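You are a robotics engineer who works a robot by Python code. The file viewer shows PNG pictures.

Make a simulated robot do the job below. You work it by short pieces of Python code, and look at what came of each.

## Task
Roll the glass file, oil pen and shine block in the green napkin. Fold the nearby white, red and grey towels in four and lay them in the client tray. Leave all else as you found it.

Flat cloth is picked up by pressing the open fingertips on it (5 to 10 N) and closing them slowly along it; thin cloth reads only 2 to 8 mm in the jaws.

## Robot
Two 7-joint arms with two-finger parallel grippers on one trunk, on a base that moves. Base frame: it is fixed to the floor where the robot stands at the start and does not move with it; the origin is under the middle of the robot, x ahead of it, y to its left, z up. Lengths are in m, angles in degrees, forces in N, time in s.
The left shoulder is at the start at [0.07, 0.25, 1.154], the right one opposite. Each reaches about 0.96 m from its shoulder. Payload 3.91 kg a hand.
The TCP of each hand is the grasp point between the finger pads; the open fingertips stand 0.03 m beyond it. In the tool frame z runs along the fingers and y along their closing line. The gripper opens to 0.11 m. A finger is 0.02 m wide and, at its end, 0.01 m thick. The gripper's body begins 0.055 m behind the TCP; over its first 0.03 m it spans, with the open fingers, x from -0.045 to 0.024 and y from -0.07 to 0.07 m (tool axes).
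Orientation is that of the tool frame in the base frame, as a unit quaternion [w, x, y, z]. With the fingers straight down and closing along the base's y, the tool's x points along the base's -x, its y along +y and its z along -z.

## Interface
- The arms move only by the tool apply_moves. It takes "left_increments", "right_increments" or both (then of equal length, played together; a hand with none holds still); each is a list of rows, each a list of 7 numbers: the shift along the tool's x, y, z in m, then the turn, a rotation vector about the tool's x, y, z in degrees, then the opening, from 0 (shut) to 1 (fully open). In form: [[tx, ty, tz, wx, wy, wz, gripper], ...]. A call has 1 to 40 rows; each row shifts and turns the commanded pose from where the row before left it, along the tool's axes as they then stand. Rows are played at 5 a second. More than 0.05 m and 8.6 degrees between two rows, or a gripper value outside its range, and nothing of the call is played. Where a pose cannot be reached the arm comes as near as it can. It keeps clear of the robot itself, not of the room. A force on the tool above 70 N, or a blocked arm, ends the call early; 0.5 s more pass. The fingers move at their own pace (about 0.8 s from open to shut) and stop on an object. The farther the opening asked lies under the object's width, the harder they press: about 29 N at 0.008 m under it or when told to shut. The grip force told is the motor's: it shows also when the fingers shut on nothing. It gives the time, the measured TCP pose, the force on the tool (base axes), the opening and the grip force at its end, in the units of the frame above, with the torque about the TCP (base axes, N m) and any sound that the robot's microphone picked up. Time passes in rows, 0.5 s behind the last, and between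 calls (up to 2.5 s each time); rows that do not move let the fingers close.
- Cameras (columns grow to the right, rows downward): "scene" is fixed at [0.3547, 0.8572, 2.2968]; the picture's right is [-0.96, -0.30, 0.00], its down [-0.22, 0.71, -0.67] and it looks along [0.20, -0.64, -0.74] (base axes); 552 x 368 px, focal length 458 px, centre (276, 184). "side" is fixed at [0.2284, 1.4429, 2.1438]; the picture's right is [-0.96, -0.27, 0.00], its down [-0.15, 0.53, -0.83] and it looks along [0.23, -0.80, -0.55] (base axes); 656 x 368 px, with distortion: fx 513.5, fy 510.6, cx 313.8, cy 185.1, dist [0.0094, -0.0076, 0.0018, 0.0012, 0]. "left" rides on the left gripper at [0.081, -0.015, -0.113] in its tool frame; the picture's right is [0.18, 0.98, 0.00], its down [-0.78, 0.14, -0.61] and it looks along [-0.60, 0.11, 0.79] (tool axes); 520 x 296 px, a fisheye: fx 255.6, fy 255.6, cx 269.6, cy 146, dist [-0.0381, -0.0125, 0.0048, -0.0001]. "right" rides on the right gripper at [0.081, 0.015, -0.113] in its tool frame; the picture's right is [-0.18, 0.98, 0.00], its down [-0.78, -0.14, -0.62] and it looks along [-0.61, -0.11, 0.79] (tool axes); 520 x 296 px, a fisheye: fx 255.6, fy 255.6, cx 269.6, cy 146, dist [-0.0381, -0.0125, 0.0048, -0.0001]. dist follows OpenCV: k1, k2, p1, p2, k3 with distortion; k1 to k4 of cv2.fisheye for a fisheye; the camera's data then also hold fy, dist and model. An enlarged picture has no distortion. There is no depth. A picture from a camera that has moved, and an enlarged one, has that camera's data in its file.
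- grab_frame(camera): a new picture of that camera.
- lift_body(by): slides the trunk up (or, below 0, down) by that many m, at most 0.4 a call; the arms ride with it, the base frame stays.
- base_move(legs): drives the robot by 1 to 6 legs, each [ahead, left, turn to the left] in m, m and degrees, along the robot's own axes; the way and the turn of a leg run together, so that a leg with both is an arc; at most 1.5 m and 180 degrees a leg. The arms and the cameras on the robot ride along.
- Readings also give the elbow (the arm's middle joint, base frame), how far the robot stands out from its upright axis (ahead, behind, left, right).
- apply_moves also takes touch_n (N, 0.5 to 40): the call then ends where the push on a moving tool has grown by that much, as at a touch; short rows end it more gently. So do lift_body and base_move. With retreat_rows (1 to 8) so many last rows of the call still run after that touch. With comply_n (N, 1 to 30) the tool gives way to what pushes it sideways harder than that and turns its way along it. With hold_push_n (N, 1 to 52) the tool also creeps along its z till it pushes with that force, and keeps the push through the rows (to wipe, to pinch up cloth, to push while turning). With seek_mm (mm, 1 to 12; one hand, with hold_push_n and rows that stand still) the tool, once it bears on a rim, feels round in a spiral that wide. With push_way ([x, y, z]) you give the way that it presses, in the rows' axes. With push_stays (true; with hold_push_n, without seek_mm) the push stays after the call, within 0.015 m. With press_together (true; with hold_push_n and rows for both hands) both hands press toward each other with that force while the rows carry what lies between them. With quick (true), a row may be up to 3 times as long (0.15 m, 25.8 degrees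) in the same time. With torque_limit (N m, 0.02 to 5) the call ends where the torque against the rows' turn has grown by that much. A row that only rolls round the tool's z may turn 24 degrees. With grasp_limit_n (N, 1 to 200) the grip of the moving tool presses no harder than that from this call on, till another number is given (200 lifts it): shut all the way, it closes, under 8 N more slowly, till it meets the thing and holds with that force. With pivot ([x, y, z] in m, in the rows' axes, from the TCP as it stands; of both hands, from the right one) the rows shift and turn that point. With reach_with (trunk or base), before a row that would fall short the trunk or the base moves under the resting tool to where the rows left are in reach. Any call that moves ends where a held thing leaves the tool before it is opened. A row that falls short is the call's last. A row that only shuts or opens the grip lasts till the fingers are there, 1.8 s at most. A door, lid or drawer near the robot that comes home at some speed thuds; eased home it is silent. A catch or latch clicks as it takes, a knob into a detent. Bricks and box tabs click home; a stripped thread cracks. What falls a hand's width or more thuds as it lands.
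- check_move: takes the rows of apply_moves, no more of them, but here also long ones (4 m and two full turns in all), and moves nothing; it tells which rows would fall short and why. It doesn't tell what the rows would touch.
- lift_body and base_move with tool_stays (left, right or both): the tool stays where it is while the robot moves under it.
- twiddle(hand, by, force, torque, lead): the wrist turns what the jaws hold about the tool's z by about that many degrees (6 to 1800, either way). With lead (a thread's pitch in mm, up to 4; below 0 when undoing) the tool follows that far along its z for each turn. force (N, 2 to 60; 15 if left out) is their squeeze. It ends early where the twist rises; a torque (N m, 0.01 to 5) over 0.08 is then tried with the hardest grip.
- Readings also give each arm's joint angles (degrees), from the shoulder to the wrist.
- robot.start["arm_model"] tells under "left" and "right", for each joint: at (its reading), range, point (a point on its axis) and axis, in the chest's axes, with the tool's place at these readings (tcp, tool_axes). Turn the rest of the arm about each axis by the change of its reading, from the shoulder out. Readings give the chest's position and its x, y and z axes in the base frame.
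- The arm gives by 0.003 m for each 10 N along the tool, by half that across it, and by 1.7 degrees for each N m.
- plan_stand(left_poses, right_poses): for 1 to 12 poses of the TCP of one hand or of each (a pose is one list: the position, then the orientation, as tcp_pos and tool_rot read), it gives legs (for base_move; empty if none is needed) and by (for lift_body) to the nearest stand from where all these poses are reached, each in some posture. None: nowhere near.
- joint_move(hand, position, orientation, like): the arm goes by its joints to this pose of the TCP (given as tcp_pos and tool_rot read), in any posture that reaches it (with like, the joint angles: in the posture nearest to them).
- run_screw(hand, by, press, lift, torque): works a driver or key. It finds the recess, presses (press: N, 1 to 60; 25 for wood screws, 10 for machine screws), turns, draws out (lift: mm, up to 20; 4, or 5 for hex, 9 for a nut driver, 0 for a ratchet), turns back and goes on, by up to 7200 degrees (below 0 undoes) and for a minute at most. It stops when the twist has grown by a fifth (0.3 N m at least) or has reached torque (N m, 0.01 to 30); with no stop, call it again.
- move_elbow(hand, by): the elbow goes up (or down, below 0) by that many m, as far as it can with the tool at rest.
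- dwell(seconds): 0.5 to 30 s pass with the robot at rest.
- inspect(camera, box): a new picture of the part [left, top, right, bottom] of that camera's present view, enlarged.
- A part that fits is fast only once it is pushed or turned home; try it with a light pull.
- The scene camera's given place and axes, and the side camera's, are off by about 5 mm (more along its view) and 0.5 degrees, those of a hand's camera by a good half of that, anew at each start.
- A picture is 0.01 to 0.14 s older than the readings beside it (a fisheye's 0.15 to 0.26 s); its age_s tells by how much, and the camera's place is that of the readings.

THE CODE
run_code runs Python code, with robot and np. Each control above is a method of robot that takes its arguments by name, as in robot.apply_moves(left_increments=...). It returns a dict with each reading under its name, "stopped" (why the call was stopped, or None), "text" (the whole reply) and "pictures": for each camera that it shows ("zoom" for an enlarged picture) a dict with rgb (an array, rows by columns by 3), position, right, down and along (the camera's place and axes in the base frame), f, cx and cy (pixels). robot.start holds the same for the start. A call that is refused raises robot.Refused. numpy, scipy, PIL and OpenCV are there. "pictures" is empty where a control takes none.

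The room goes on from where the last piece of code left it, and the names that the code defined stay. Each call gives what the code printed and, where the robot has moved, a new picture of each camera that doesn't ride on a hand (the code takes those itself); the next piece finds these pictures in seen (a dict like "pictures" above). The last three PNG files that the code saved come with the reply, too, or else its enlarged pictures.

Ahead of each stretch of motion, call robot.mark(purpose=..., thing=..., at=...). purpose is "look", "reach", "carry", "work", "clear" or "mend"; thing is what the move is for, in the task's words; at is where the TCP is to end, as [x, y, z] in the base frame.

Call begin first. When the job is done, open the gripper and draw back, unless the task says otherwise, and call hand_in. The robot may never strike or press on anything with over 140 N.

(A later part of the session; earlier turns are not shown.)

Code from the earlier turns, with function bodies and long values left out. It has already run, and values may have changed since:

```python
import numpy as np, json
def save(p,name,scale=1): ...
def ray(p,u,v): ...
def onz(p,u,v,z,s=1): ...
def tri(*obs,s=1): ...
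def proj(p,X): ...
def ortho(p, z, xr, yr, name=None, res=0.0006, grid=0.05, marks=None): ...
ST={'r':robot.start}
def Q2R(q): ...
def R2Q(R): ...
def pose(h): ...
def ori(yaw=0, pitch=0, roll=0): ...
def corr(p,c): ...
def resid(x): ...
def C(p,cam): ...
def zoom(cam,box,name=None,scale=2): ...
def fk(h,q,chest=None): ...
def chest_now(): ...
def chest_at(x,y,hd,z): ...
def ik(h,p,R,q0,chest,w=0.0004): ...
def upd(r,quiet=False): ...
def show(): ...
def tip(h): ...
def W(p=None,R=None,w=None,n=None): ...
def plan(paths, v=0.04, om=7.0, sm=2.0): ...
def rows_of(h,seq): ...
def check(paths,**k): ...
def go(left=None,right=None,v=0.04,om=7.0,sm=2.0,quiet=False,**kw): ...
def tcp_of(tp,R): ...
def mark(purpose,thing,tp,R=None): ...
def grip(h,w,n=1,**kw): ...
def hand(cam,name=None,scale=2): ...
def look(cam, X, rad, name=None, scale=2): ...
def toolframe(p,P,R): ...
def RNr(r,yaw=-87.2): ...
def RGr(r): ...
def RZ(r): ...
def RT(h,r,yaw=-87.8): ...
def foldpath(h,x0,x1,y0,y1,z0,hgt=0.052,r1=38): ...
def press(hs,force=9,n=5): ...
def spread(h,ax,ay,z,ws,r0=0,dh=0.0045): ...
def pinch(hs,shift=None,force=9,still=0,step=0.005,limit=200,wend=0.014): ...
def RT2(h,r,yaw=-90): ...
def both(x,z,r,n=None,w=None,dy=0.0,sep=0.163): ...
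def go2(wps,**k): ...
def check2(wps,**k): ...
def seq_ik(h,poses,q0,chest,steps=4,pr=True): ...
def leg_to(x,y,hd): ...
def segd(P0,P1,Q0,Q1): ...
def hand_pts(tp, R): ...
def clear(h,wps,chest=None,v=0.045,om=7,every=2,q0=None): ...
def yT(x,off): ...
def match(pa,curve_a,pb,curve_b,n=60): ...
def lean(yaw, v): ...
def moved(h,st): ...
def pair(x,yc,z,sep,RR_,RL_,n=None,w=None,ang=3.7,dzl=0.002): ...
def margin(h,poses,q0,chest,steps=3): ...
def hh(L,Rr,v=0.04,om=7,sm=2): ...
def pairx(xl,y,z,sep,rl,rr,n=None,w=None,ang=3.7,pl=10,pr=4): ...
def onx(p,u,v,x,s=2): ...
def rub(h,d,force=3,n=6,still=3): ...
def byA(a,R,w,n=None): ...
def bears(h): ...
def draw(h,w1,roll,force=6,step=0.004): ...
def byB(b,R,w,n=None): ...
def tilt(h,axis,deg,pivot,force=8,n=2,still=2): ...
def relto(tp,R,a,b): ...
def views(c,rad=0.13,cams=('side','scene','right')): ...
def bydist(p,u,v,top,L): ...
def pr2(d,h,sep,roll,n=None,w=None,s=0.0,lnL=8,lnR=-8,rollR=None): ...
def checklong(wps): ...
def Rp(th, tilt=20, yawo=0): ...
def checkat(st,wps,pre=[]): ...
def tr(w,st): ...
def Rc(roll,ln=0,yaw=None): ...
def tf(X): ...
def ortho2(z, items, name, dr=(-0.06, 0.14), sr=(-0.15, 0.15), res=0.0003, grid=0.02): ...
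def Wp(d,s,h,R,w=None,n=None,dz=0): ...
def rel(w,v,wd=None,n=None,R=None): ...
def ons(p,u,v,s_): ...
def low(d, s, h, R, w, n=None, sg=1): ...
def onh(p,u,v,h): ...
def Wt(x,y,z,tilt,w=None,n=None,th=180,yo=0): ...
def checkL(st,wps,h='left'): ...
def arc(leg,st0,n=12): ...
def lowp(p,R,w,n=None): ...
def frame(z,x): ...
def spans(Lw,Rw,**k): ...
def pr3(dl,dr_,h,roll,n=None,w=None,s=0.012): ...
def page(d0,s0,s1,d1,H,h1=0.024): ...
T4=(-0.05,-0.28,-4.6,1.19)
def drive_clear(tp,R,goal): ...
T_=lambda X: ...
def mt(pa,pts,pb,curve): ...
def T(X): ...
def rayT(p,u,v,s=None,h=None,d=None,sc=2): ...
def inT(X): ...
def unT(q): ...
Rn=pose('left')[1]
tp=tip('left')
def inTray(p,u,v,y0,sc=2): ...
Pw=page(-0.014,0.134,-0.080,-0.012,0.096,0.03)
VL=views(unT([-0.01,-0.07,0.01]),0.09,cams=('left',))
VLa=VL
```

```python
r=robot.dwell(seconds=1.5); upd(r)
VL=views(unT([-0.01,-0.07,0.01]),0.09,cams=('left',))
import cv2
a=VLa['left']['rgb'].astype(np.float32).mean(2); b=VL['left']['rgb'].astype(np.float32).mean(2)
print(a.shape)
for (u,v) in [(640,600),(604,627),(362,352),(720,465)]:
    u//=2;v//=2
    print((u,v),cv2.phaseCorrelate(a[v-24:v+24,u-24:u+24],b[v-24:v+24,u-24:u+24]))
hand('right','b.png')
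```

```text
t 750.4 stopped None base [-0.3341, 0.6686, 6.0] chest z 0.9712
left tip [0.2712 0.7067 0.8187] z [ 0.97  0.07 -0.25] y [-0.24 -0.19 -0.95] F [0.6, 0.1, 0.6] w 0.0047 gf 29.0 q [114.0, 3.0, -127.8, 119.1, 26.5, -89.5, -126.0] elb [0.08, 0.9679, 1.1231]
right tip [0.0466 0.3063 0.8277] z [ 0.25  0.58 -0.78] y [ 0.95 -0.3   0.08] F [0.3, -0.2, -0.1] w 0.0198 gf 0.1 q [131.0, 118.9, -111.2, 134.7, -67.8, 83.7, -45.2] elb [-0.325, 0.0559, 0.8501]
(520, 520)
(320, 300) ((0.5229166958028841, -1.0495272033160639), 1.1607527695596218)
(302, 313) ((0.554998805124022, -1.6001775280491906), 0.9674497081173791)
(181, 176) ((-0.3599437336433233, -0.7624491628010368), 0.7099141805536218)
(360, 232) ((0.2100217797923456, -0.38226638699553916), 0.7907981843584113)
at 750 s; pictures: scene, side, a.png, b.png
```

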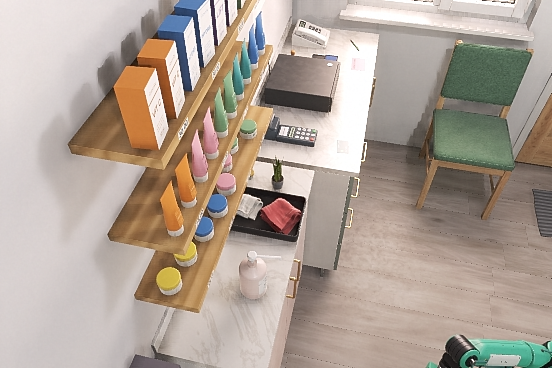

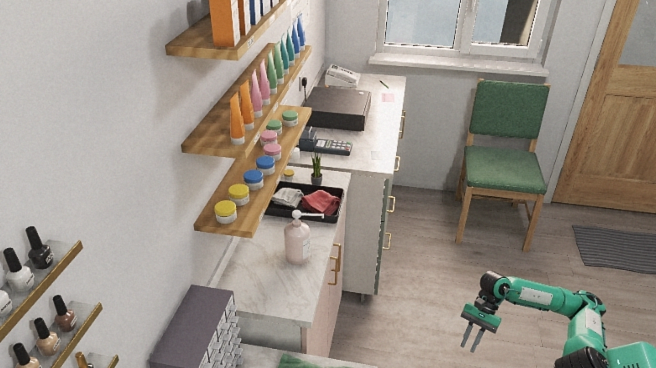

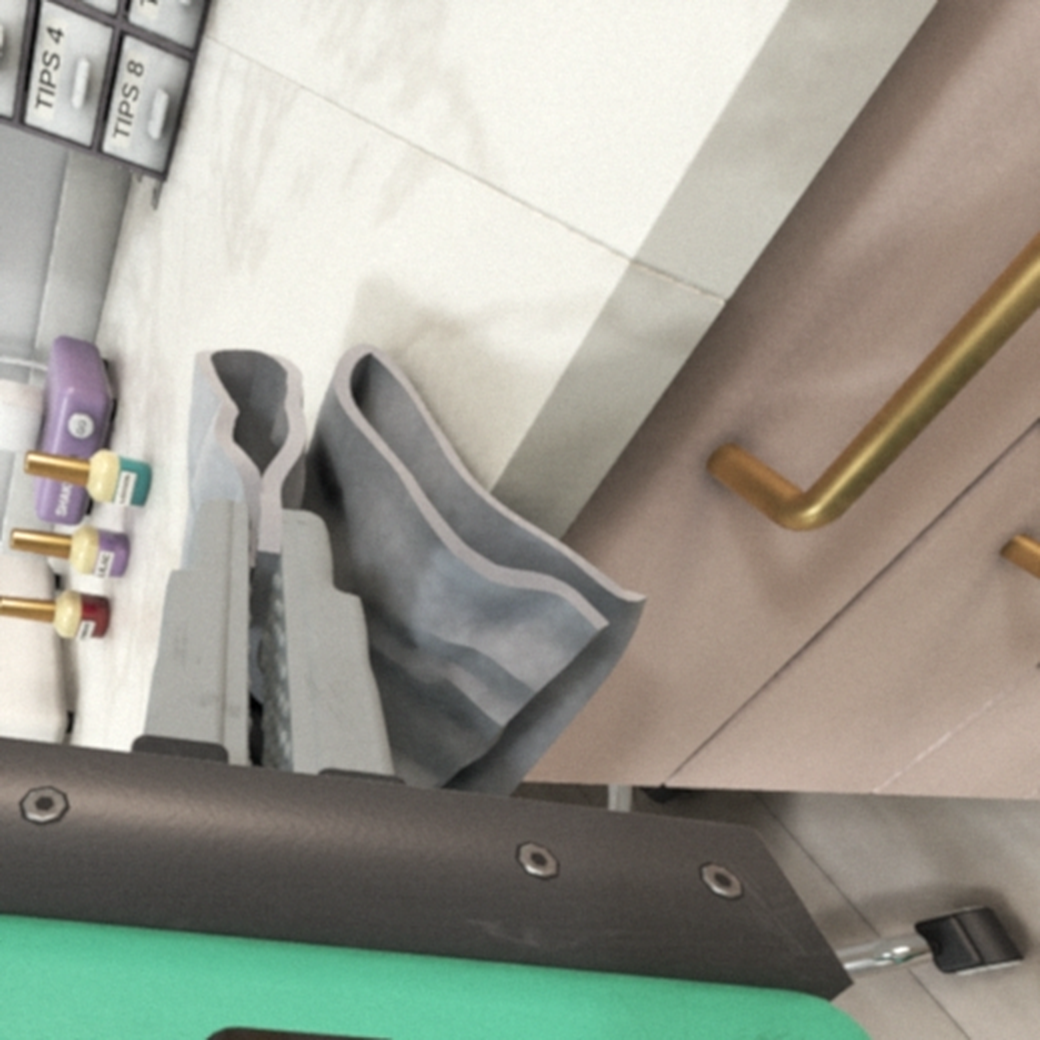

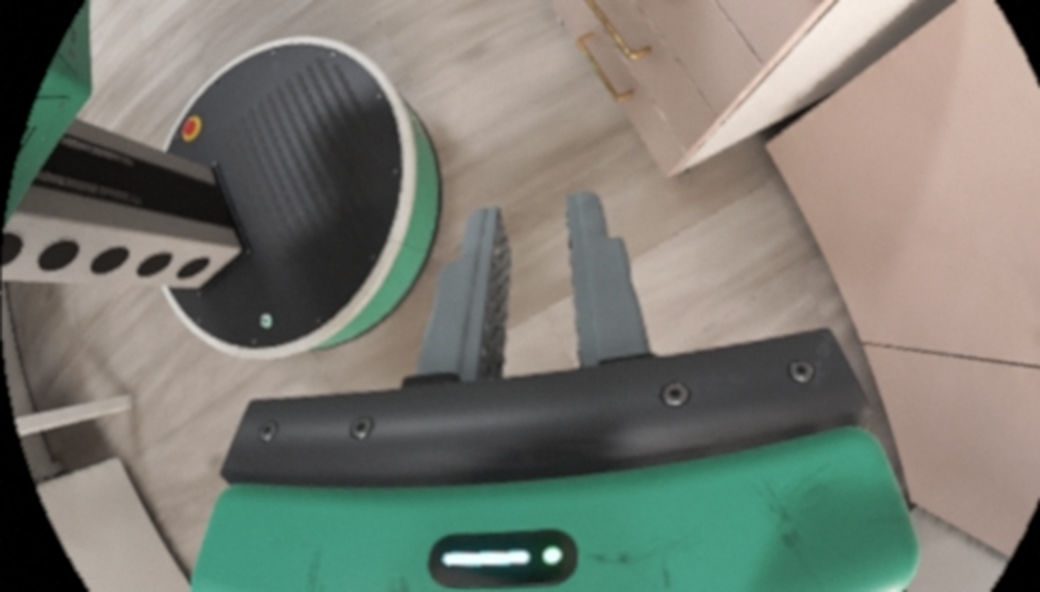

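```python
R180=Rp(180,14)
d1,s1=-0.0185,-0.0785
Lw=[Wp(d1,s1,0.027,R180)]
check({'left':Lw})
mark('work','grey towel',Lw[-1]['p'],R180)
go(left=Lw,v=0.012)
VL=views(unT([-0.01,-0.07,0.01]),0.09,cams=('left',))
print(T(tip('left')))
X,r=tri((VLa['left'],642,600),(VLa['left'],642,600),s=2) if False else (None,None)
```

```text
4 rows: every row is in reach
t 751.6 stopped None base [-0.3341, 0.6686, 6.0] chest z 0.9712
left tip [0.2641 0.7007 0.7912] z [ 0.97  0.06 -0.25] y [-0.25 -0.01 -0.97] F [0.5, 0.0, 0.2] w 0.0047 gf 29.1 q [113.4, -1.4, -132.0, 118.4, 25.9, -90.2, -130.7] elb [0.0851, 0.9388, 1.118]
right tip [0.0466 0.3063 0.8277] z [ 0.25  0.58 -0.78] y [ 0.95 -0.3   0.08] F [0.2, -0.2, -0.1] w 0.0198 gf 0.1 q [131.0, 118.8, -111.2, 134.7, -67.8, 83.7, -45.2] elb [-0.325, 0.0559, 0.8501]
  > left joints allow a turn about the tool's z of: [60.0, -350.0]
[-0.0183 -0.0782  0.0267]
at 752 s; pictures: scene, side, a.png
```

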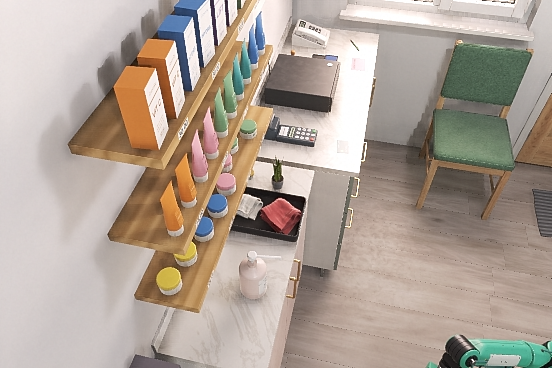

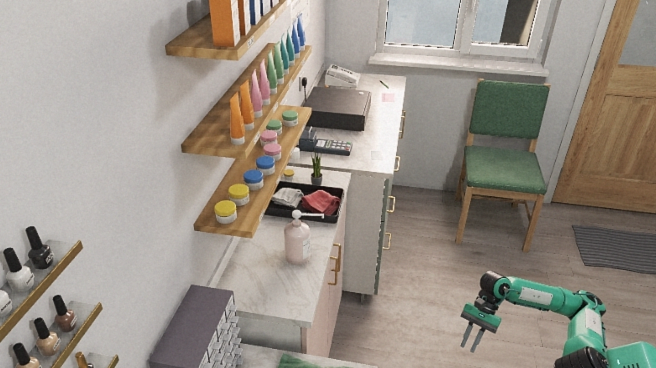

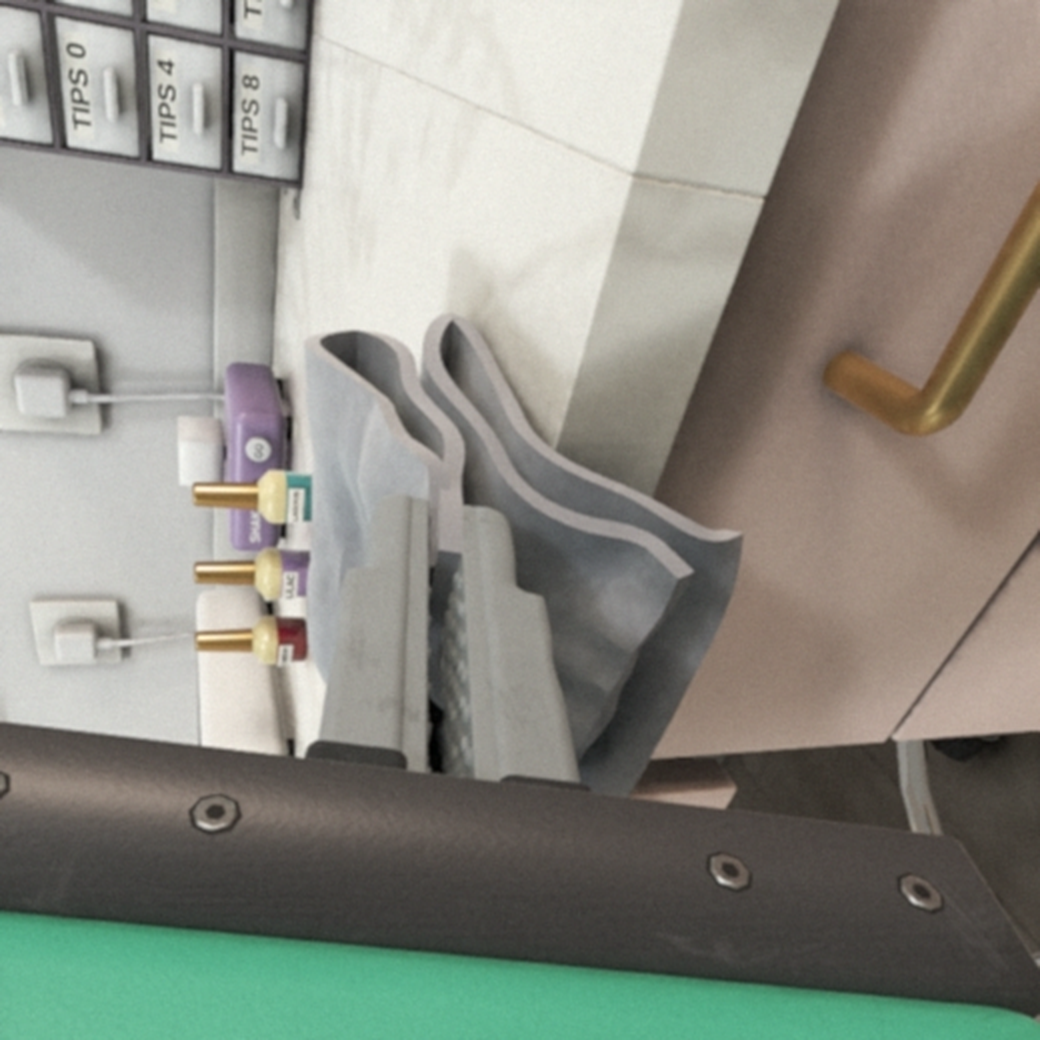

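```python
for nm,a_,b_ in [('hem',(642,600),(740,536)),('top',(604,627),(688,574)),('loop',(362,350),(450,316))]:
    X,r=tri((VLa['left'],*a_),(VL['left'],*b_),s=2); print(nm,T(X),r)
print('cross',rayT(VL['left'],555,450,h=0.002),rayT(VL['left'],555,450,d=0.0))
print('held loop',[rayT(VL['left'],355,333,s=s_) for s_ in (-0.085,-0.09,-0.095)])
```

```text
hem [-0.0275 -0.0856 -0.0396] [0.0003, 0.0003]
top [-0.0365 -0.0818 -0.023 ] [0.0005, 0.0005]
loop [ 0.0907 -0.0915 -0.0049] [0.0002, 0.0002]
cross [-0.0133 -0.0961  0.002 ] [ 0.     -0.0902 -0.005 ]
held loop [array([ 0.0865, -0.085 ,  0.0249]), array([ 0.0701, -0.09  ,  0.0284]), array([ 0.0537, -0.095 ,  0.0319])]
at 752 s; pictures: none, as the robot has not moved
```

```python
Lw=[low(d1,s1,0.022,R180,0.02,n=3,sg=-1),low(d1-0.003,s1-0.042,0.018,R180,0.022,sg=-1)]
check({'left':Lw})
mark('clear','grey towel',Lw[-1]['p'],R180)
go(left=Lw,v=0.012)
VL=views(unT([-0.01,-0.06,0.01]),0.09,cams=('left',))
```

```text
7 rows: every row is in reach
t 753.9 stopped None base [-0.3341, 0.6686, 6.0] chest z 0.9712
left tip [0.2662 0.6582 0.7933] z [ 0.97  0.07 -0.24] y [-0.24 -0.02 -0.97] F [0.5, -0.1, 0.3] w 0.0209 gf 0.1 q [112.1, -6.2, -128.9, 113.5, 29.4, -91.3, -132.2] elb [0.088, 0.9051, 1.109]
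right tip [0.0466 0.3064 0.8277] z [ 0.25  0.58 -0.78] y [ 0.95 -0.3   0.08] F [0.1, -0.2, 0.0] w 0.0198 gf 0.0 q [131.0, 118.8, -111.2, 134.7, -67.8, 83.7, -45.1] elb [-0.325, 0.0559, 0.8501]
  > left joints allow a turn about the tool's z of: [50.0, -330.0]
at 754 s; pictures: scene, side, a.png
```

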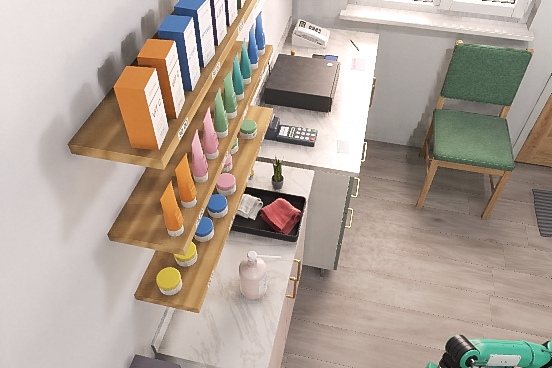

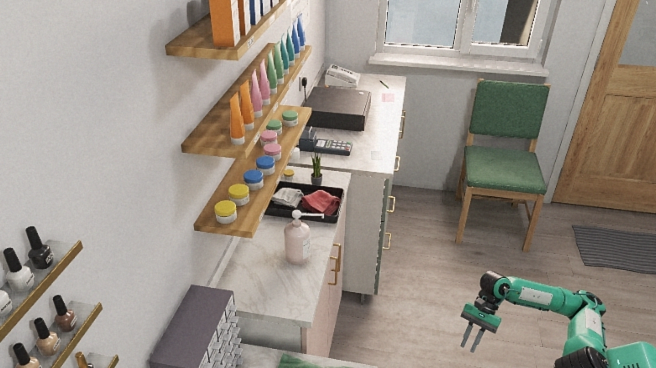

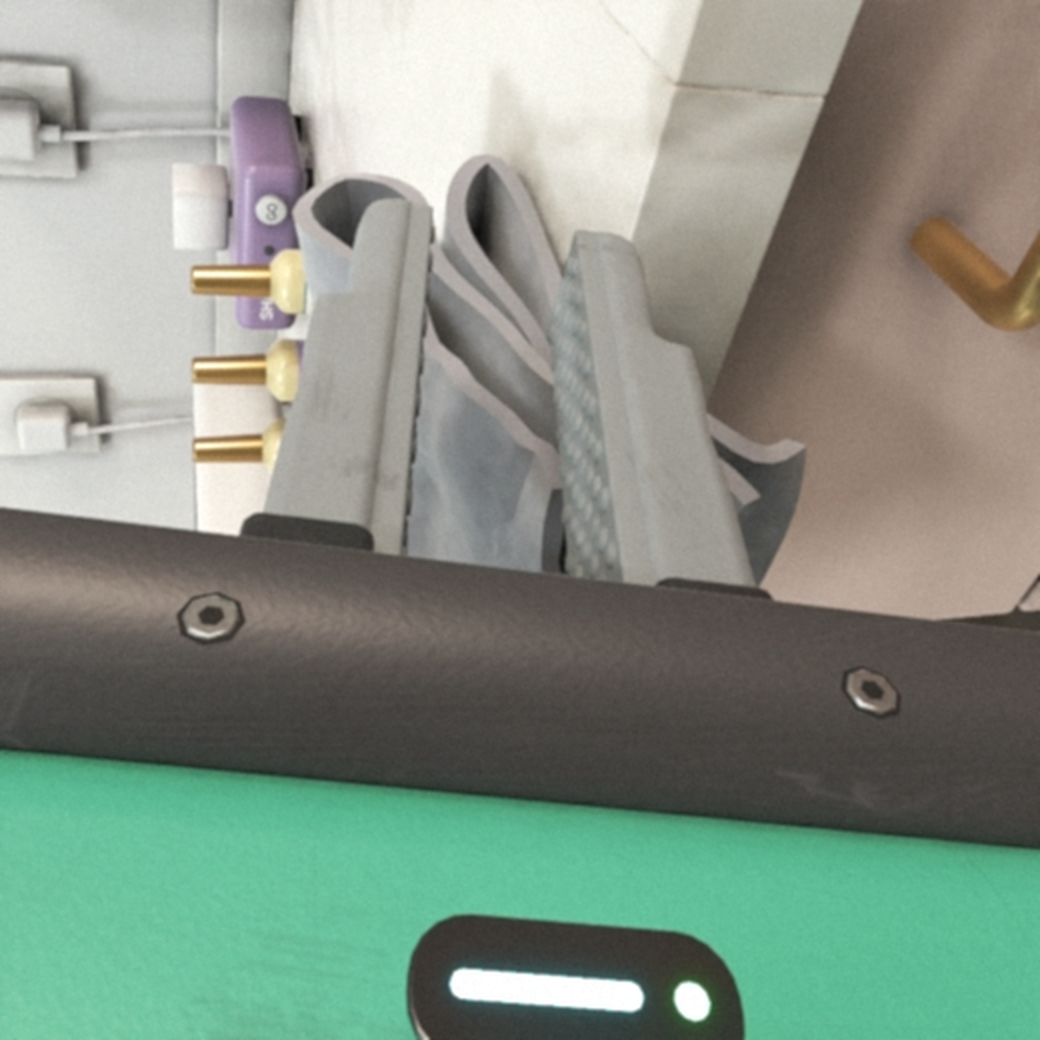

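```python
Lw=[Wp(-0.065,-0.122,0.03,Rp(168,14),0.03),Wp(-0.085,-0.095,0.025,Rp(125,16),0.045),Wp(-0.085,-0.065,0.02,Rp(80,16),0.06)]
Lw2=[Wp(-0.08,-0.055,0.005,Rp(40,12),0.075),low(-0.068,-0.052,-0.047,Rp(0,8),0.085)]
check({'left':Lw+Lw2},om=8.2)
mark('reach','grey towel',Lw2[-1]['p'],Lw2[-1]['R'])
go(left=Lw,om=8.2)
VLb=views(unT([0.0,-0.03,0.01]),0.11,cams=('left',))
```

```text
24 rows: every row is in reach
t 757.5 stopped None base [-0.3341, 0.6686, 6.0] chest z 0.9712
left tip [0.1963 0.7094 0.7843] z [ 0.96  0.06 -0.28] y [ 0.11 -0.98  0.17] F [0.2, 0.1, -0.1] w 0.0589 gf 0.0 q [84.5, 13.7, -108.1, 127.8, 5.4, -109.4, -60.8] elb [0.0929, 1.0409, 0.9279]
right tip [0.0466 0.3062 0.8276] z [ 0.25  0.58 -0.78] y [ 0.95 -0.3   0.08] F [0.2, -0.2, -0.1] w 0.0198 gf 0.1 q [131.0, 118.9, -111.2, 134.7, -67.8, 83.7, -45.2] elb [-0.325, 0.0559, 0.8501]
  > left joints allow a turn about the tool's z of: [160.0, -270.0]
at 757 s; pictures: scene, side, a.png
```

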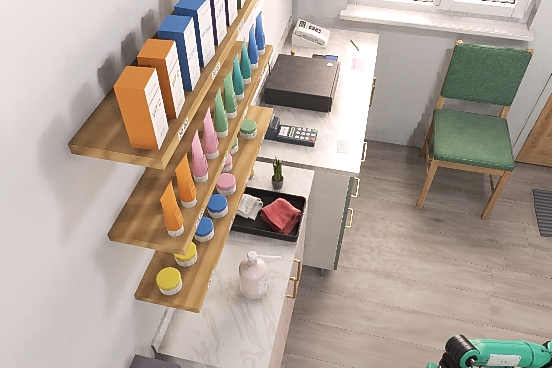

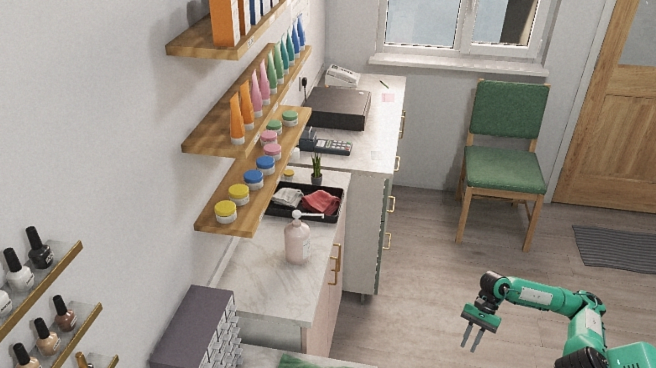

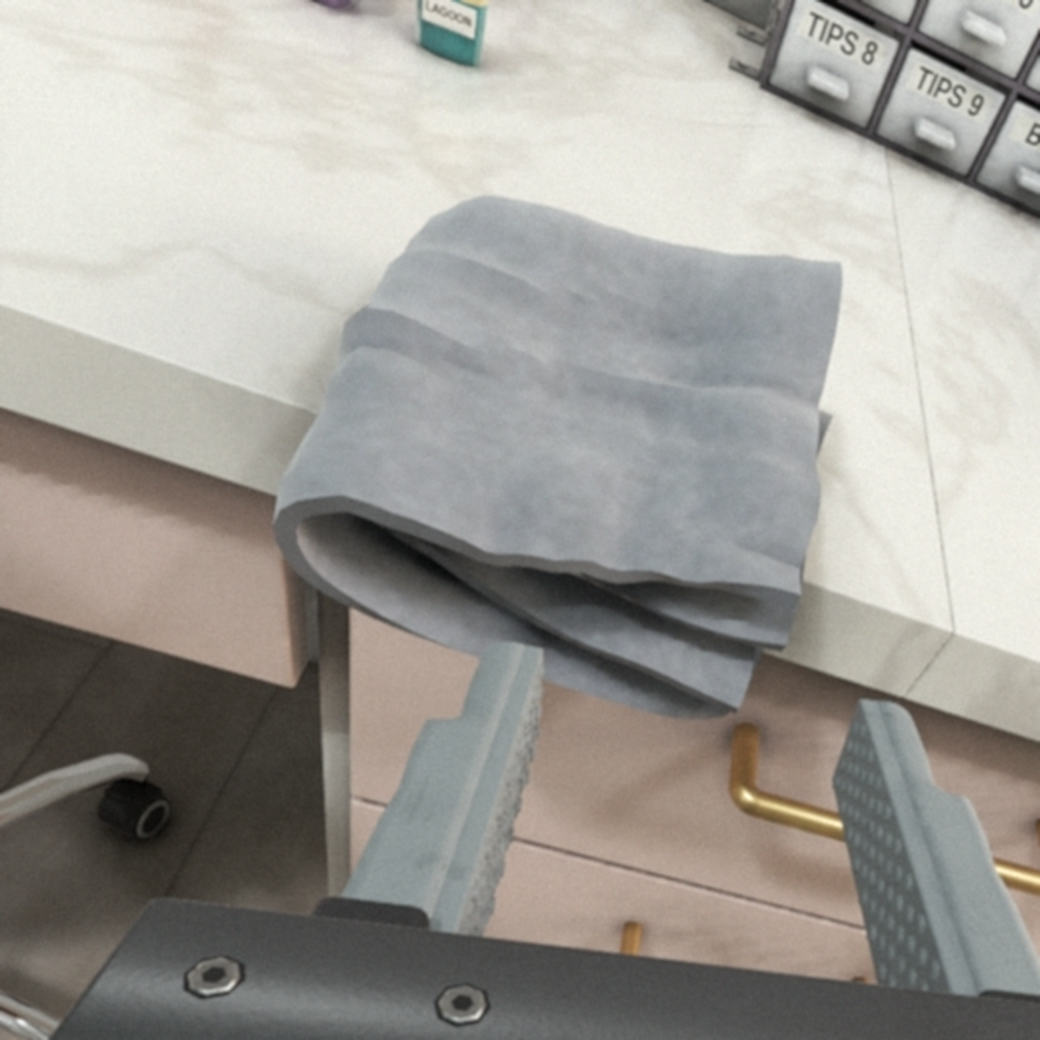

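```python
go(left=Lw2,om=8.2)
VLc=views(unT([-0.01,-0.04,0.0]),0.10,cams=('left',))
```

```text
t 760.4 stopped None base [-0.3341, 0.6686, 6.0] chest z 0.9705
left tip [0.2191 0.7246 0.7597] z [ 0.99  0.07 -0.14] y [0.14 0.01 0.99] F [0.7, 0.4, 0.4] w 0.0859 gf 0.0 q [60.4, 20.4, -94.4, 123.3, -24.1, -101.5, -1.8] elb [0.029, 1.079, 0.7798]
right tip [0.0466 0.3063 0.8277] z [ 0.25  0.58 -0.78] y [ 0.95 -0.3   0.08] F [0.1, -0.1, -0.1] w 0.0198 gf 0.0 q [131.1, 118.8, -111.1, 134.6, -67.7, 83.8, -45.2] elb [-0.3251, 0.0558, 0.849]
  > left joints allow a turn about the tool's z of: [240.0, -230.0]
at 760 s; pictures: scene, side, a.png
```

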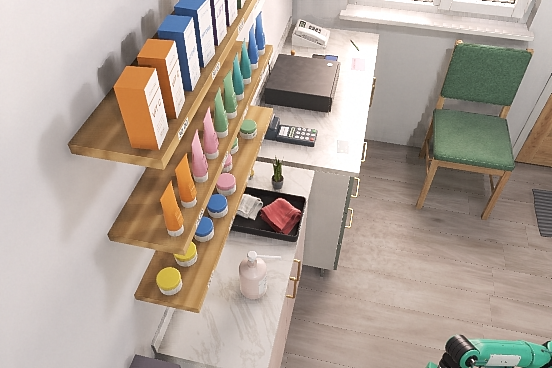

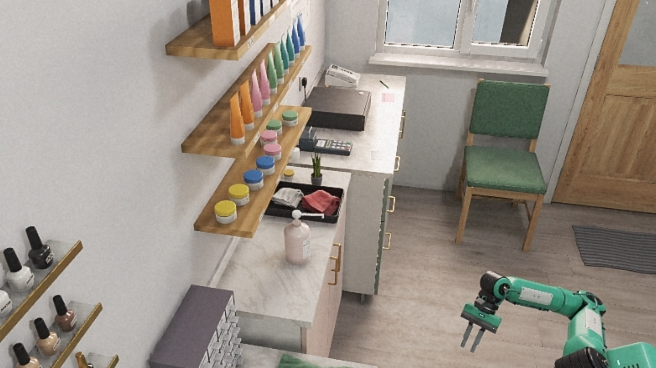

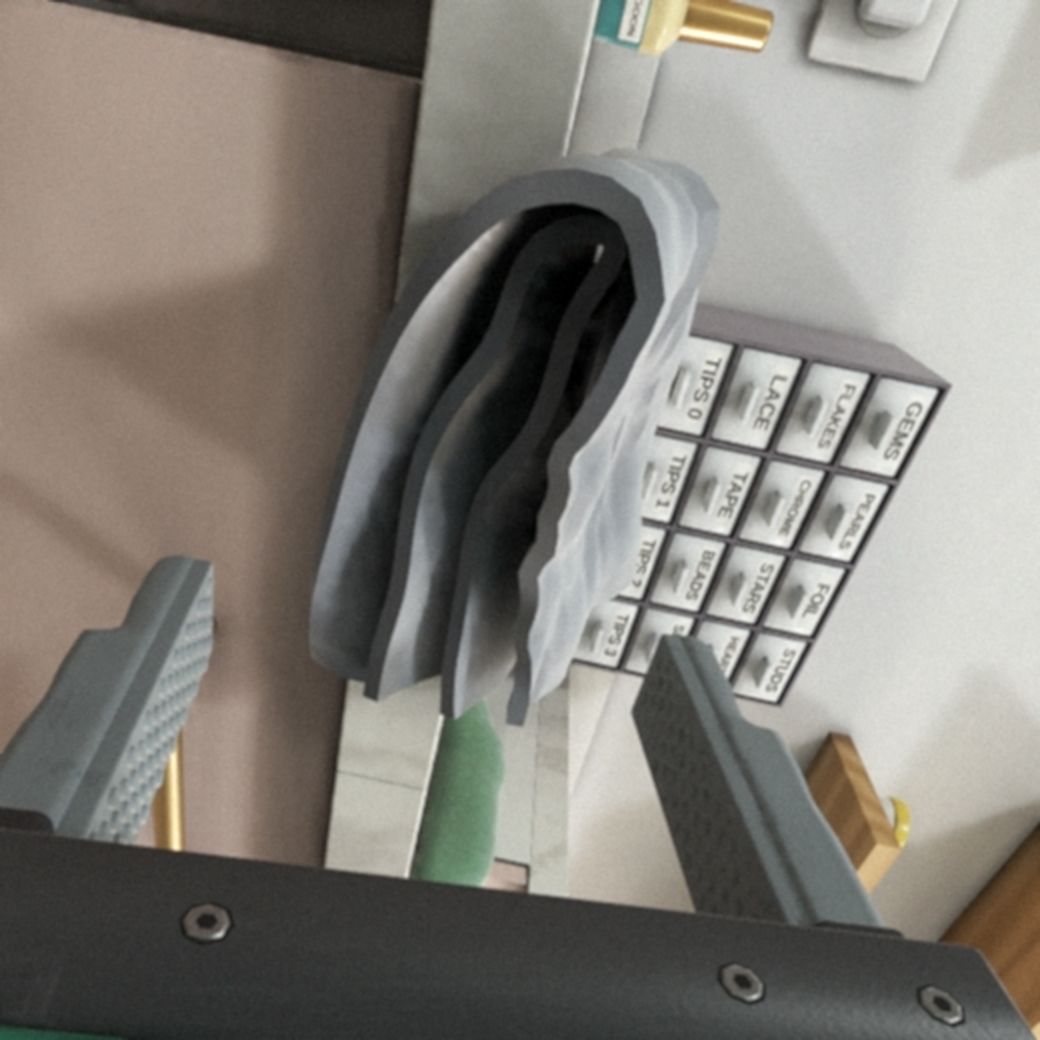

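```python
print(T(tip('left')))
def mtT(pa,pts,pb,curve):
    c=np.array(curve,float); D=[]
    for i in range(len(c)-1):
        for t in np.linspace(0,1,30,endpoint=False): D.append(c[i]*(1-t)+c[i+1]*t)
    for a in pts:
        best=None
        for b in D:
            X,r=tri((pa,*a),(pb,*b),s=2)
            if best is None or r[0]<best[0]: best=(r[0],X,b)
        print(a,np.round(best[2]),T(best[1]),best[0])
print('lowest'); mtT(VLc['left'],[(312,640),(322,560),(345,460),(385,340),(450,235),(560,175)],VLb['left'],[(725,713),(680,716),(620,702),(540,680),(470,655),(400,630),(340,600),(295,565),(276,520)])
print('top'); mtT(VLc['left'],[(516,720),(524,640),(530,570),(555,470),(610,380),(650,290)],VLb['left'],[(800,592),(730,590),(660,577),(590,570),(500,558),(440,535),(380,508),(330,502),(290,512)])
for nm,a_,b_ in [('c1',(516,722),(798,594)),('c2',(450,714),(785,647)),('c3',(372,697),(738,708))]:
    X,r=tri((VLc['left'],*a_),(VLb['left'],*b_),s=2); print(nm,T(X),r)
print('far',[rayT(VLb['left'],*uv,h=0.028) for uv in [(485,197),(660,240),(840,263)]])
```

```text
[-0.0615 -0.0513 -0.0048]
lowest
(312, 640) [678. 716.] [-0.035  -0.0755 -0.0336] 0.0
(322, 560) [599. 696.] [-0.0383 -0.0526 -0.0325] 0.0001
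(345, 460) [512. 670.] [-0.0417 -0.0288 -0.0294] 0.0001
(385, 340) [416. 636.] [-0.0457 -0.0048 -0.024 ] 0.0001
(450, 235) [334. 595.] [-0.05    0.0135 -0.0152] 0.0001
(560, 175) [280. 529.] [-0.0514  0.0243 -0.    ] 0.0001
top
(516, 720) [779. 591.] [-0.0382 -0.0829  0.0186] 0.0001
(524, 640) [674. 580.] [-0.0423 -0.0588  0.0148] 0.0
(530, 570) [597. 571.] [-0.0445 -0.0417  0.0118] 0.0001
(555, 470) [490. 554.] [-0.0502 -0.019   0.011 ] 0.0
(610, 380) [402. 518.] [-0.0543 -0.0013  0.0157] 0.0
(650, 290) [317. 505.] [-0.0607  0.0133  0.017 ] 0.0
c1 [-0.0354 -0.0869  0.0186] [0.0014, 0.0014]
c2 [-0.0339 -0.0907  0.0021] [0.0021, 0.0021]
c3 [-0.0401 -0.0863 -0.0173] [0.0018, 0.0018]
far [array([0.0731, 0.0144, 0.028 ]), array([ 0.0957, -0.0342,  0.028 ]), array([ 0.1429, -0.0961,  0.028 ])]
at 760 s; pictures: none, as the robot has not moved
```

```python
R8=Rp(0,8); sG=-0.046
La=[low(-0.004,sG,-0.046,R8,0.086)]
Lb=[low(-0.0045,sG,-0.037,R8,0.076),low(-0.013,sG,-0.025,R8,0.06),low(-0.0185,sG,-0.010,R8,0.042),low(-0.0195,sG,-0.003,R8,0.026)]
check({'left':La+Lb})
mark('reach','grey towel',Lb[-1]['p'],R8)
go(left=La,v=0.02,quiet=True)
go(left=Lb,v=0.008,sm=0.5)
VL=views(unT([-0.02,-0.04,0.01]),0.08,cams=('left',))
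```

```text
6 rows: every row is in reach
t 763.2 stopped None base [-0.3341, 0.6686, 6.0] chest z 0.9708
left tip [0.2624 0.7327 0.7741] z [ 0.99  0.07 -0.14] y [0.14 0.01 0.99] F [0.4, 0.1, 0.0] w 0.0257 gf 0.0 q [62.7, 21.8, -90.7, 119.6, -19.5, -95.5, -2.0] elb [0.0329, 1.089, 0.797]
right tip [0.0466 0.3064 0.8277] z [ 0.25  0.58 -0.78] y [ 0.95 -0.3   0.08] F [0.1, -0.1, 0.0] w 0.0198 gf 0.0 q [131.1, 118.8, -111.2, 134.6, -67.7, 83.7, -45.2] elb [-0.3249, 0.056, 0.85]
  > left joints allow a turn about the tool's z of: [240.0, -220.0]
at 763 s; pictures: scene, side, a.png
```

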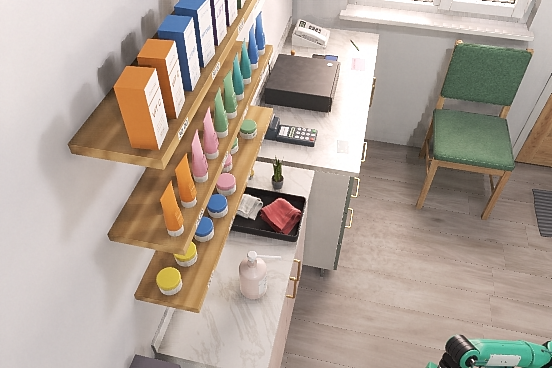

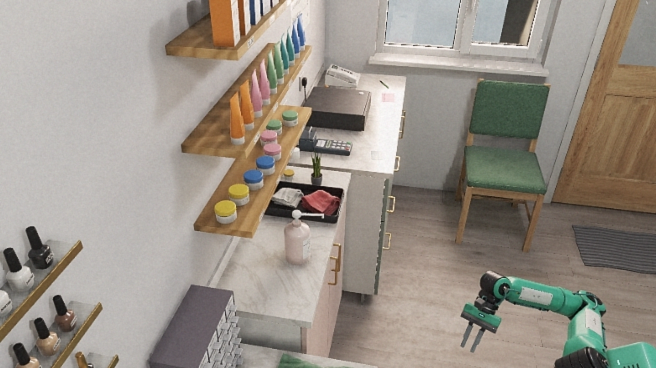

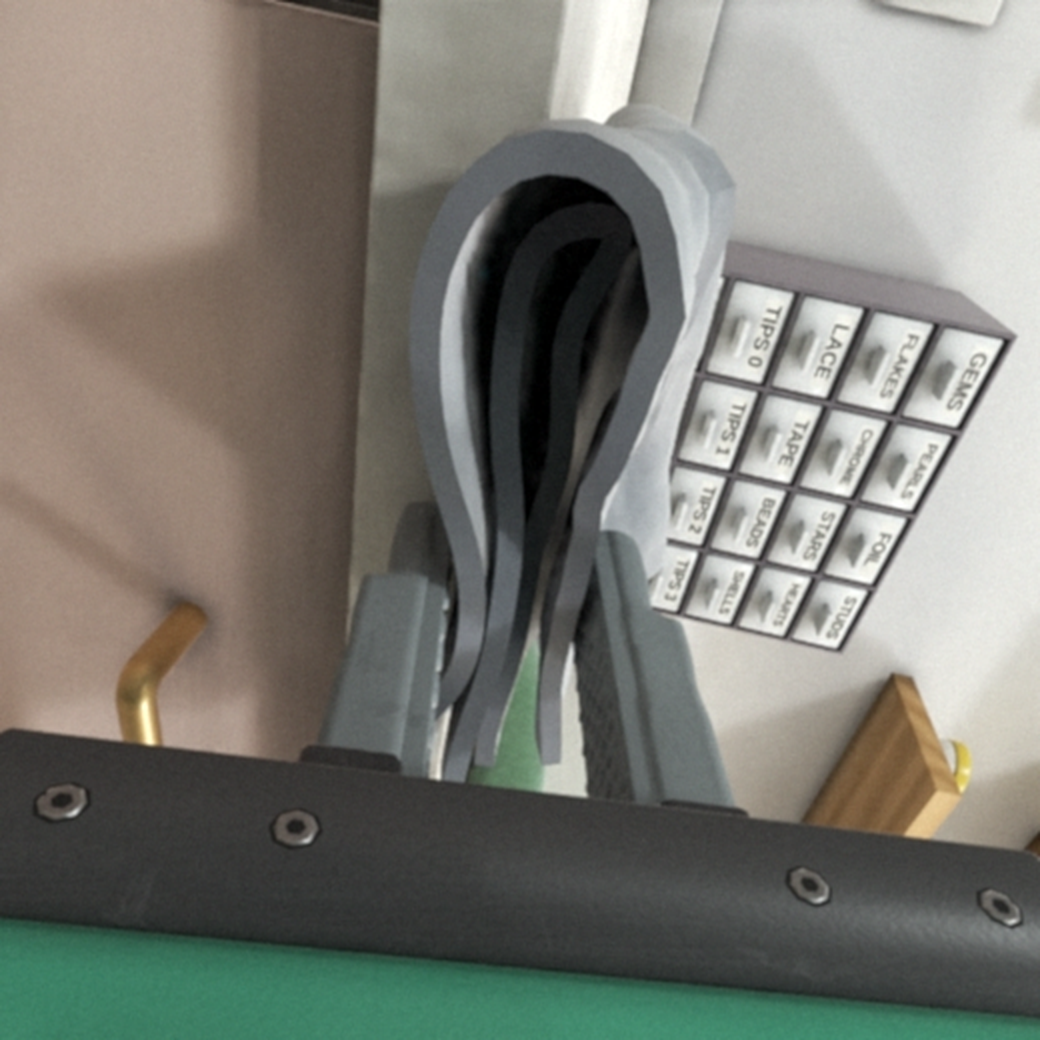

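```python
grip('left',0)
VT=views(np.array([0.73,-0.21,0.91]),0.17,cams=('side','scene'))
```

```text
t 764.3 stopped None base [-0.3341, 0.6686, 6.0] chest z 0.9708
left tip [0.2622 0.733  0.7744] z [ 0.99  0.07 -0.14] y [0.14 0.01 0.99] F [0.7, 0.0, 0.5] w 0.0097 gf 29.3 q [62.6, 21.8, -90.7, 119.6, -19.6, -95.5, -2.1] elb [0.0329, 1.089, 0.7957]
right tip [0.0466 0.3064 0.8277] z [ 0.25  0.58 -0.78] y [ 0.95 -0.3   0.08] F [0.1, -0.2, 0.0] w 0.0198 gf 0.1 q [131.1, 118.8, -111.2, 134.6, -67.7, 83.7, -45.2] elb [-0.3249, 0.056, 0.85]
  > left joints allow a turn about the tool's z of: [240.0, -220.0]
at 764 s; pictures: scene, side, a.png, b.png
```

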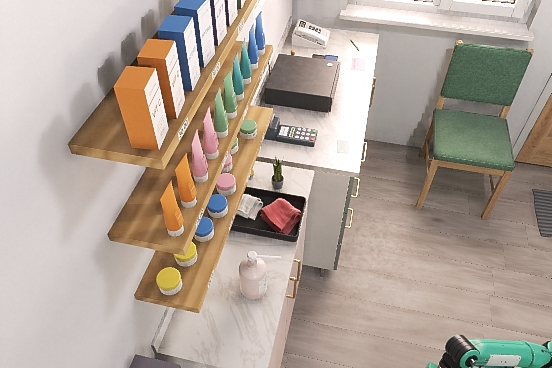

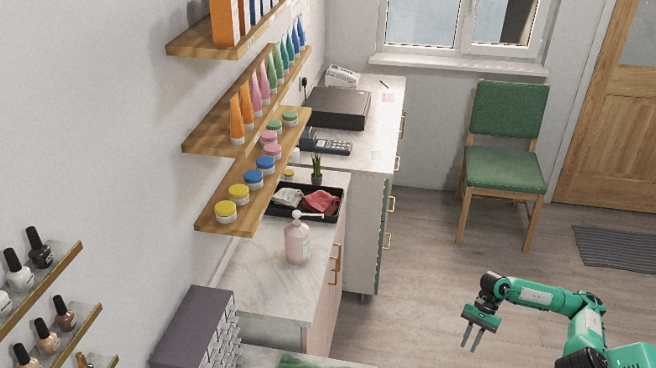

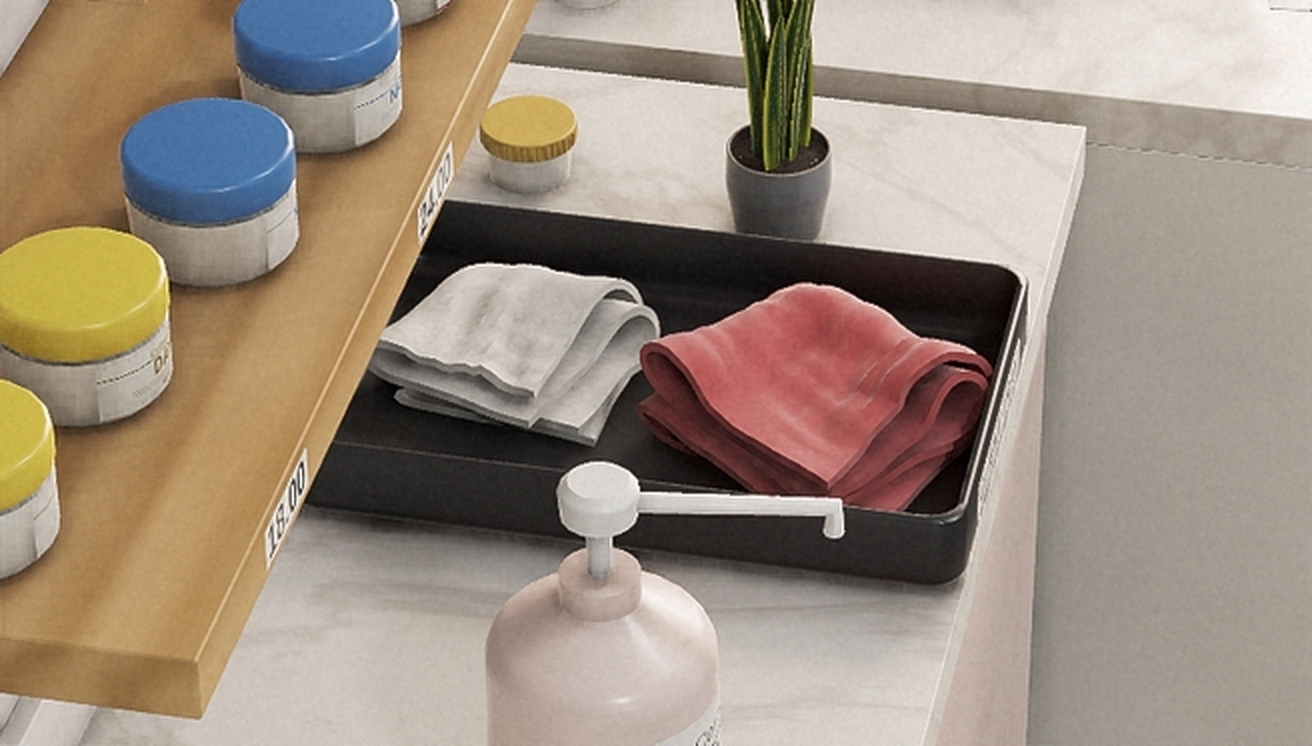

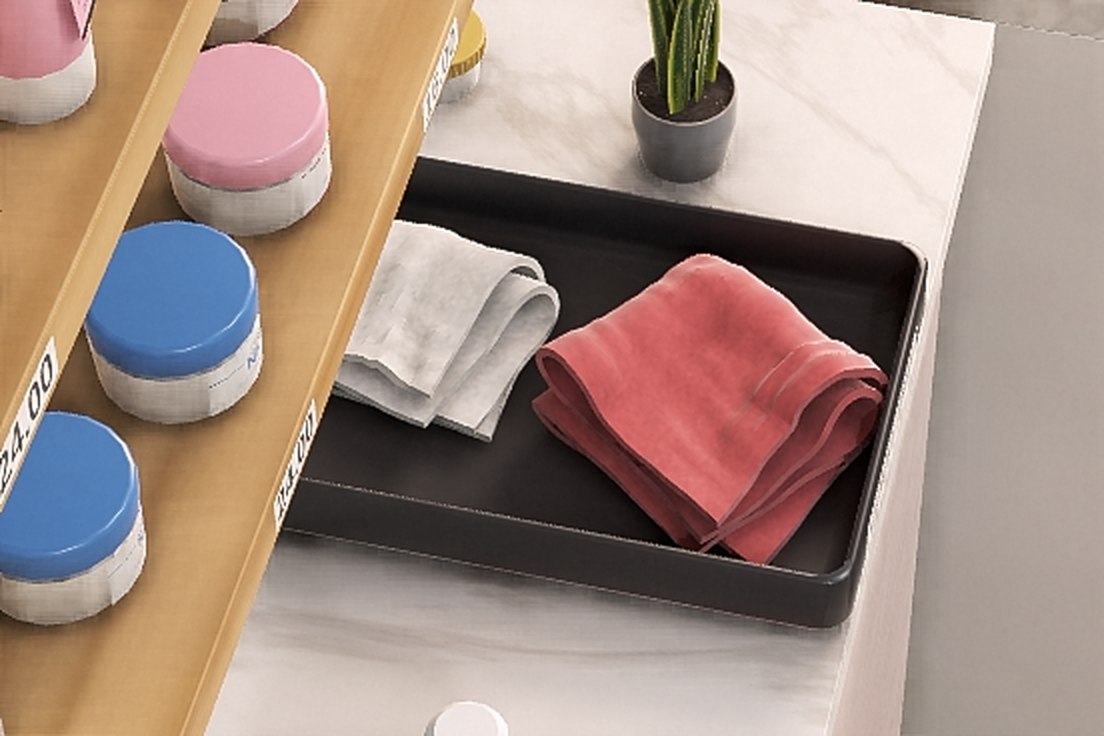

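```python
here=ST['r']['robot x, y, heading']
cp=relto((0.52,-0.21,1.05),Rp(0,32),T4,here)
print(cp[0])
PL=[W(np.array([0.52,-0.21,1.05]),Rp(0,32)),W(np.array([0.72,-0.192,1.03]),Rp(0,32)),W(np.array([0.82,-0.185,0.99]),Rp(0,35)),W(np.array([0.812,-0.186,0.958]),Rp(0,40)),W(np.array([0.79,-0.188,0.935]),Rp(0,46)),W(np.array([0.772,-0.189,0.919]),Rp(0,50))]
try: print(checkL(T4,PL))
except Exception as e: print('err',e)
def handpts(p,R):
    pts=[]
    for z,xs,ys in [(-0.085,(-0.045,0.024),(-0.07,0.07)),(-0.16,(-0.045,0.03),(-0.07,0.07)),(-0.143,(0.06,0.1),(-0.04,0.01)),(-0.2,(-0.05,0.05),(-0.05,0.05)),(-0.28,(-0.05,0.05),(-0.05,0.05))]:
        for x in xs:
            for y in ys: pts.append(p+R.apply([x,y,z]))
    return np.array(pts)
for w in PL:
    P=handpts(w['p'],w['R']); u=P[P[:,0]>0.72]
    print(w['p'],'top under shelf',u[:,2].max().round(3) if len(u) else None,'lowest',P[P[:,2].argmin()].round(3),'ymax',P[:,1].max().round(3))
print(drive_clear(cp[0],cp[1],T4[:3]))
```

```text
[0.2133 0.8423 1.05  ]
(-0.05, -0.28, -4.6, 1.19) every row is in reach
None
[ 0.52 -0.21  1.05] top under shelf None lowest [ 0.414 -0.262  1.036] ymax -0.118
[ 0.72  -0.192  1.03 ] top under shelf None lowest [ 0.614 -0.244  1.016] ymax -0.1
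[ 0.82  -0.185  0.99 ] top under shelf 1.139 lowest [ 0.714 -0.237  0.981] ymax -0.093
[ 0.812 -0.186  0.958] top under shelf 1.114 lowest [ 0.705 -0.238  0.959] ymax -0.093
[ 0.79  -0.188  0.935] top under shelf 1.099 lowest [ 0.684 -0.24   0.948] ymax -0.094
[ 0.772 -0.189  0.919] top under shelf 1.087 lowest [ 0.667 -0.241  0.939] ymax -0.095
[0.797 0.73  0.664 0.598 0.532 0.468 0.405 0.343 0.283 0.22  0.162 0.115
 0.091 0.105 0.147 0.196 0.231]
None
at 764 s; pictures: scene, side
```

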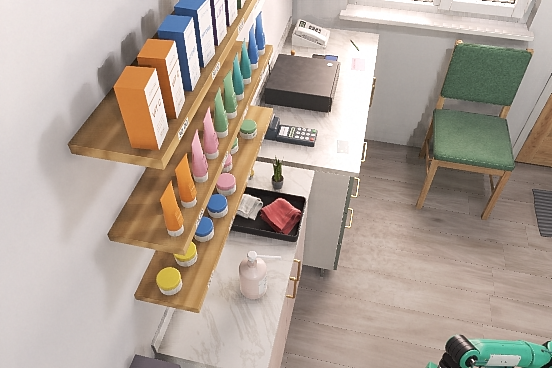

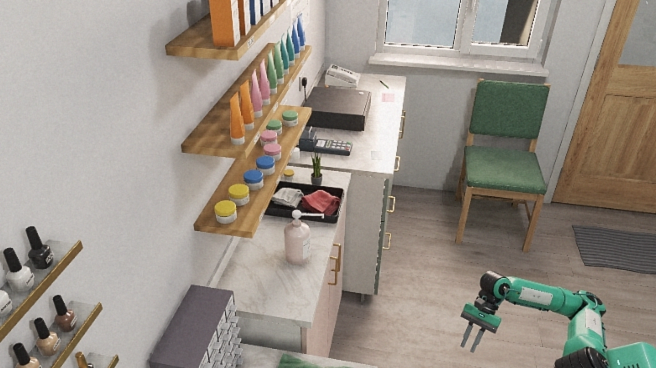

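```python
cp=relto((0.50,-0.21,1.05),Rp(0,32),T4,here)
mark('carry','grey towel',cp[0],cp[1])
r=robot.lift_body(by=0.22); upd(r)
check({'left':[W(cp[0],cp[1])]})
go(left=[W(cp[0],cp[1])],v=0.03)
hand('left','a.png')
drive_clear(cp[0],cp[1],T4[:3])
```

```text
t 767.5 stopped None base [-0.3341, 0.6686, 6.0] chest z 1.1891
left tip [0.2633 0.7318 0.9932] z [ 0.99  0.07 -0.14] y [0.14 0.01 0.99] F [0.4, 0.1, -0.2] w 0.0097 gf 28.8 q [63.4, 21.7, -91.3, 119.6, -19.0, -95.7, -1.4] elb [0.035, 1.089, 1.019]
right tip [0.0466 0.306  1.047 ] z [ 0.25  0.58 -0.78] y [ 0.95 -0.3   0.08] F [0.1, 0.0, 0.1] w 0.0198 gf 0.0 q [130.6, 118.8, -110.7, 134.7, -67.5, 83.6, -45.3] elb [-0.3258, 0.0559, 1.0699]
6 rows: every row is in reach
t 770.1 stopped None base [-0.3341, 0.6686, 6.0] chest z 1.191
left tip [0.1929 0.8397 1.0502] z [ 0.82  0.22 -0.52] y [0.51 0.13 0.85] F [0.8, -0.2, -0.3] w 0.0097 gf 29.1 q [64.9, 30.5, -70.6, 136.2, 15.4, -115.6, -8.0] elb [0.0141, 1.1441, 1.0469]
right tip [0.0466 0.3059 1.0475] z [ 0.25  0.58 -0.78] y [ 0.95 -0.3   0.08] F [0.1, -0.2, 0.0] w 0.0198 gf 0.0 q [130.5, 118.9, -110.8, 134.7, -67.6, 83.5, -45.4] elb [-0.3269, 0.0562, 1.0708]
  > left joints allow a turn about the tool's z of: [230.0, -180.0]
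[0.804 0.738 0.672 0.606 0.541 0.478 0.416 0.356 0.294 0.233 0.177 0.133
 0.111 0.121 0.158 0.21  0.244]
at 770 s; pictures: scene, side, a.png
```

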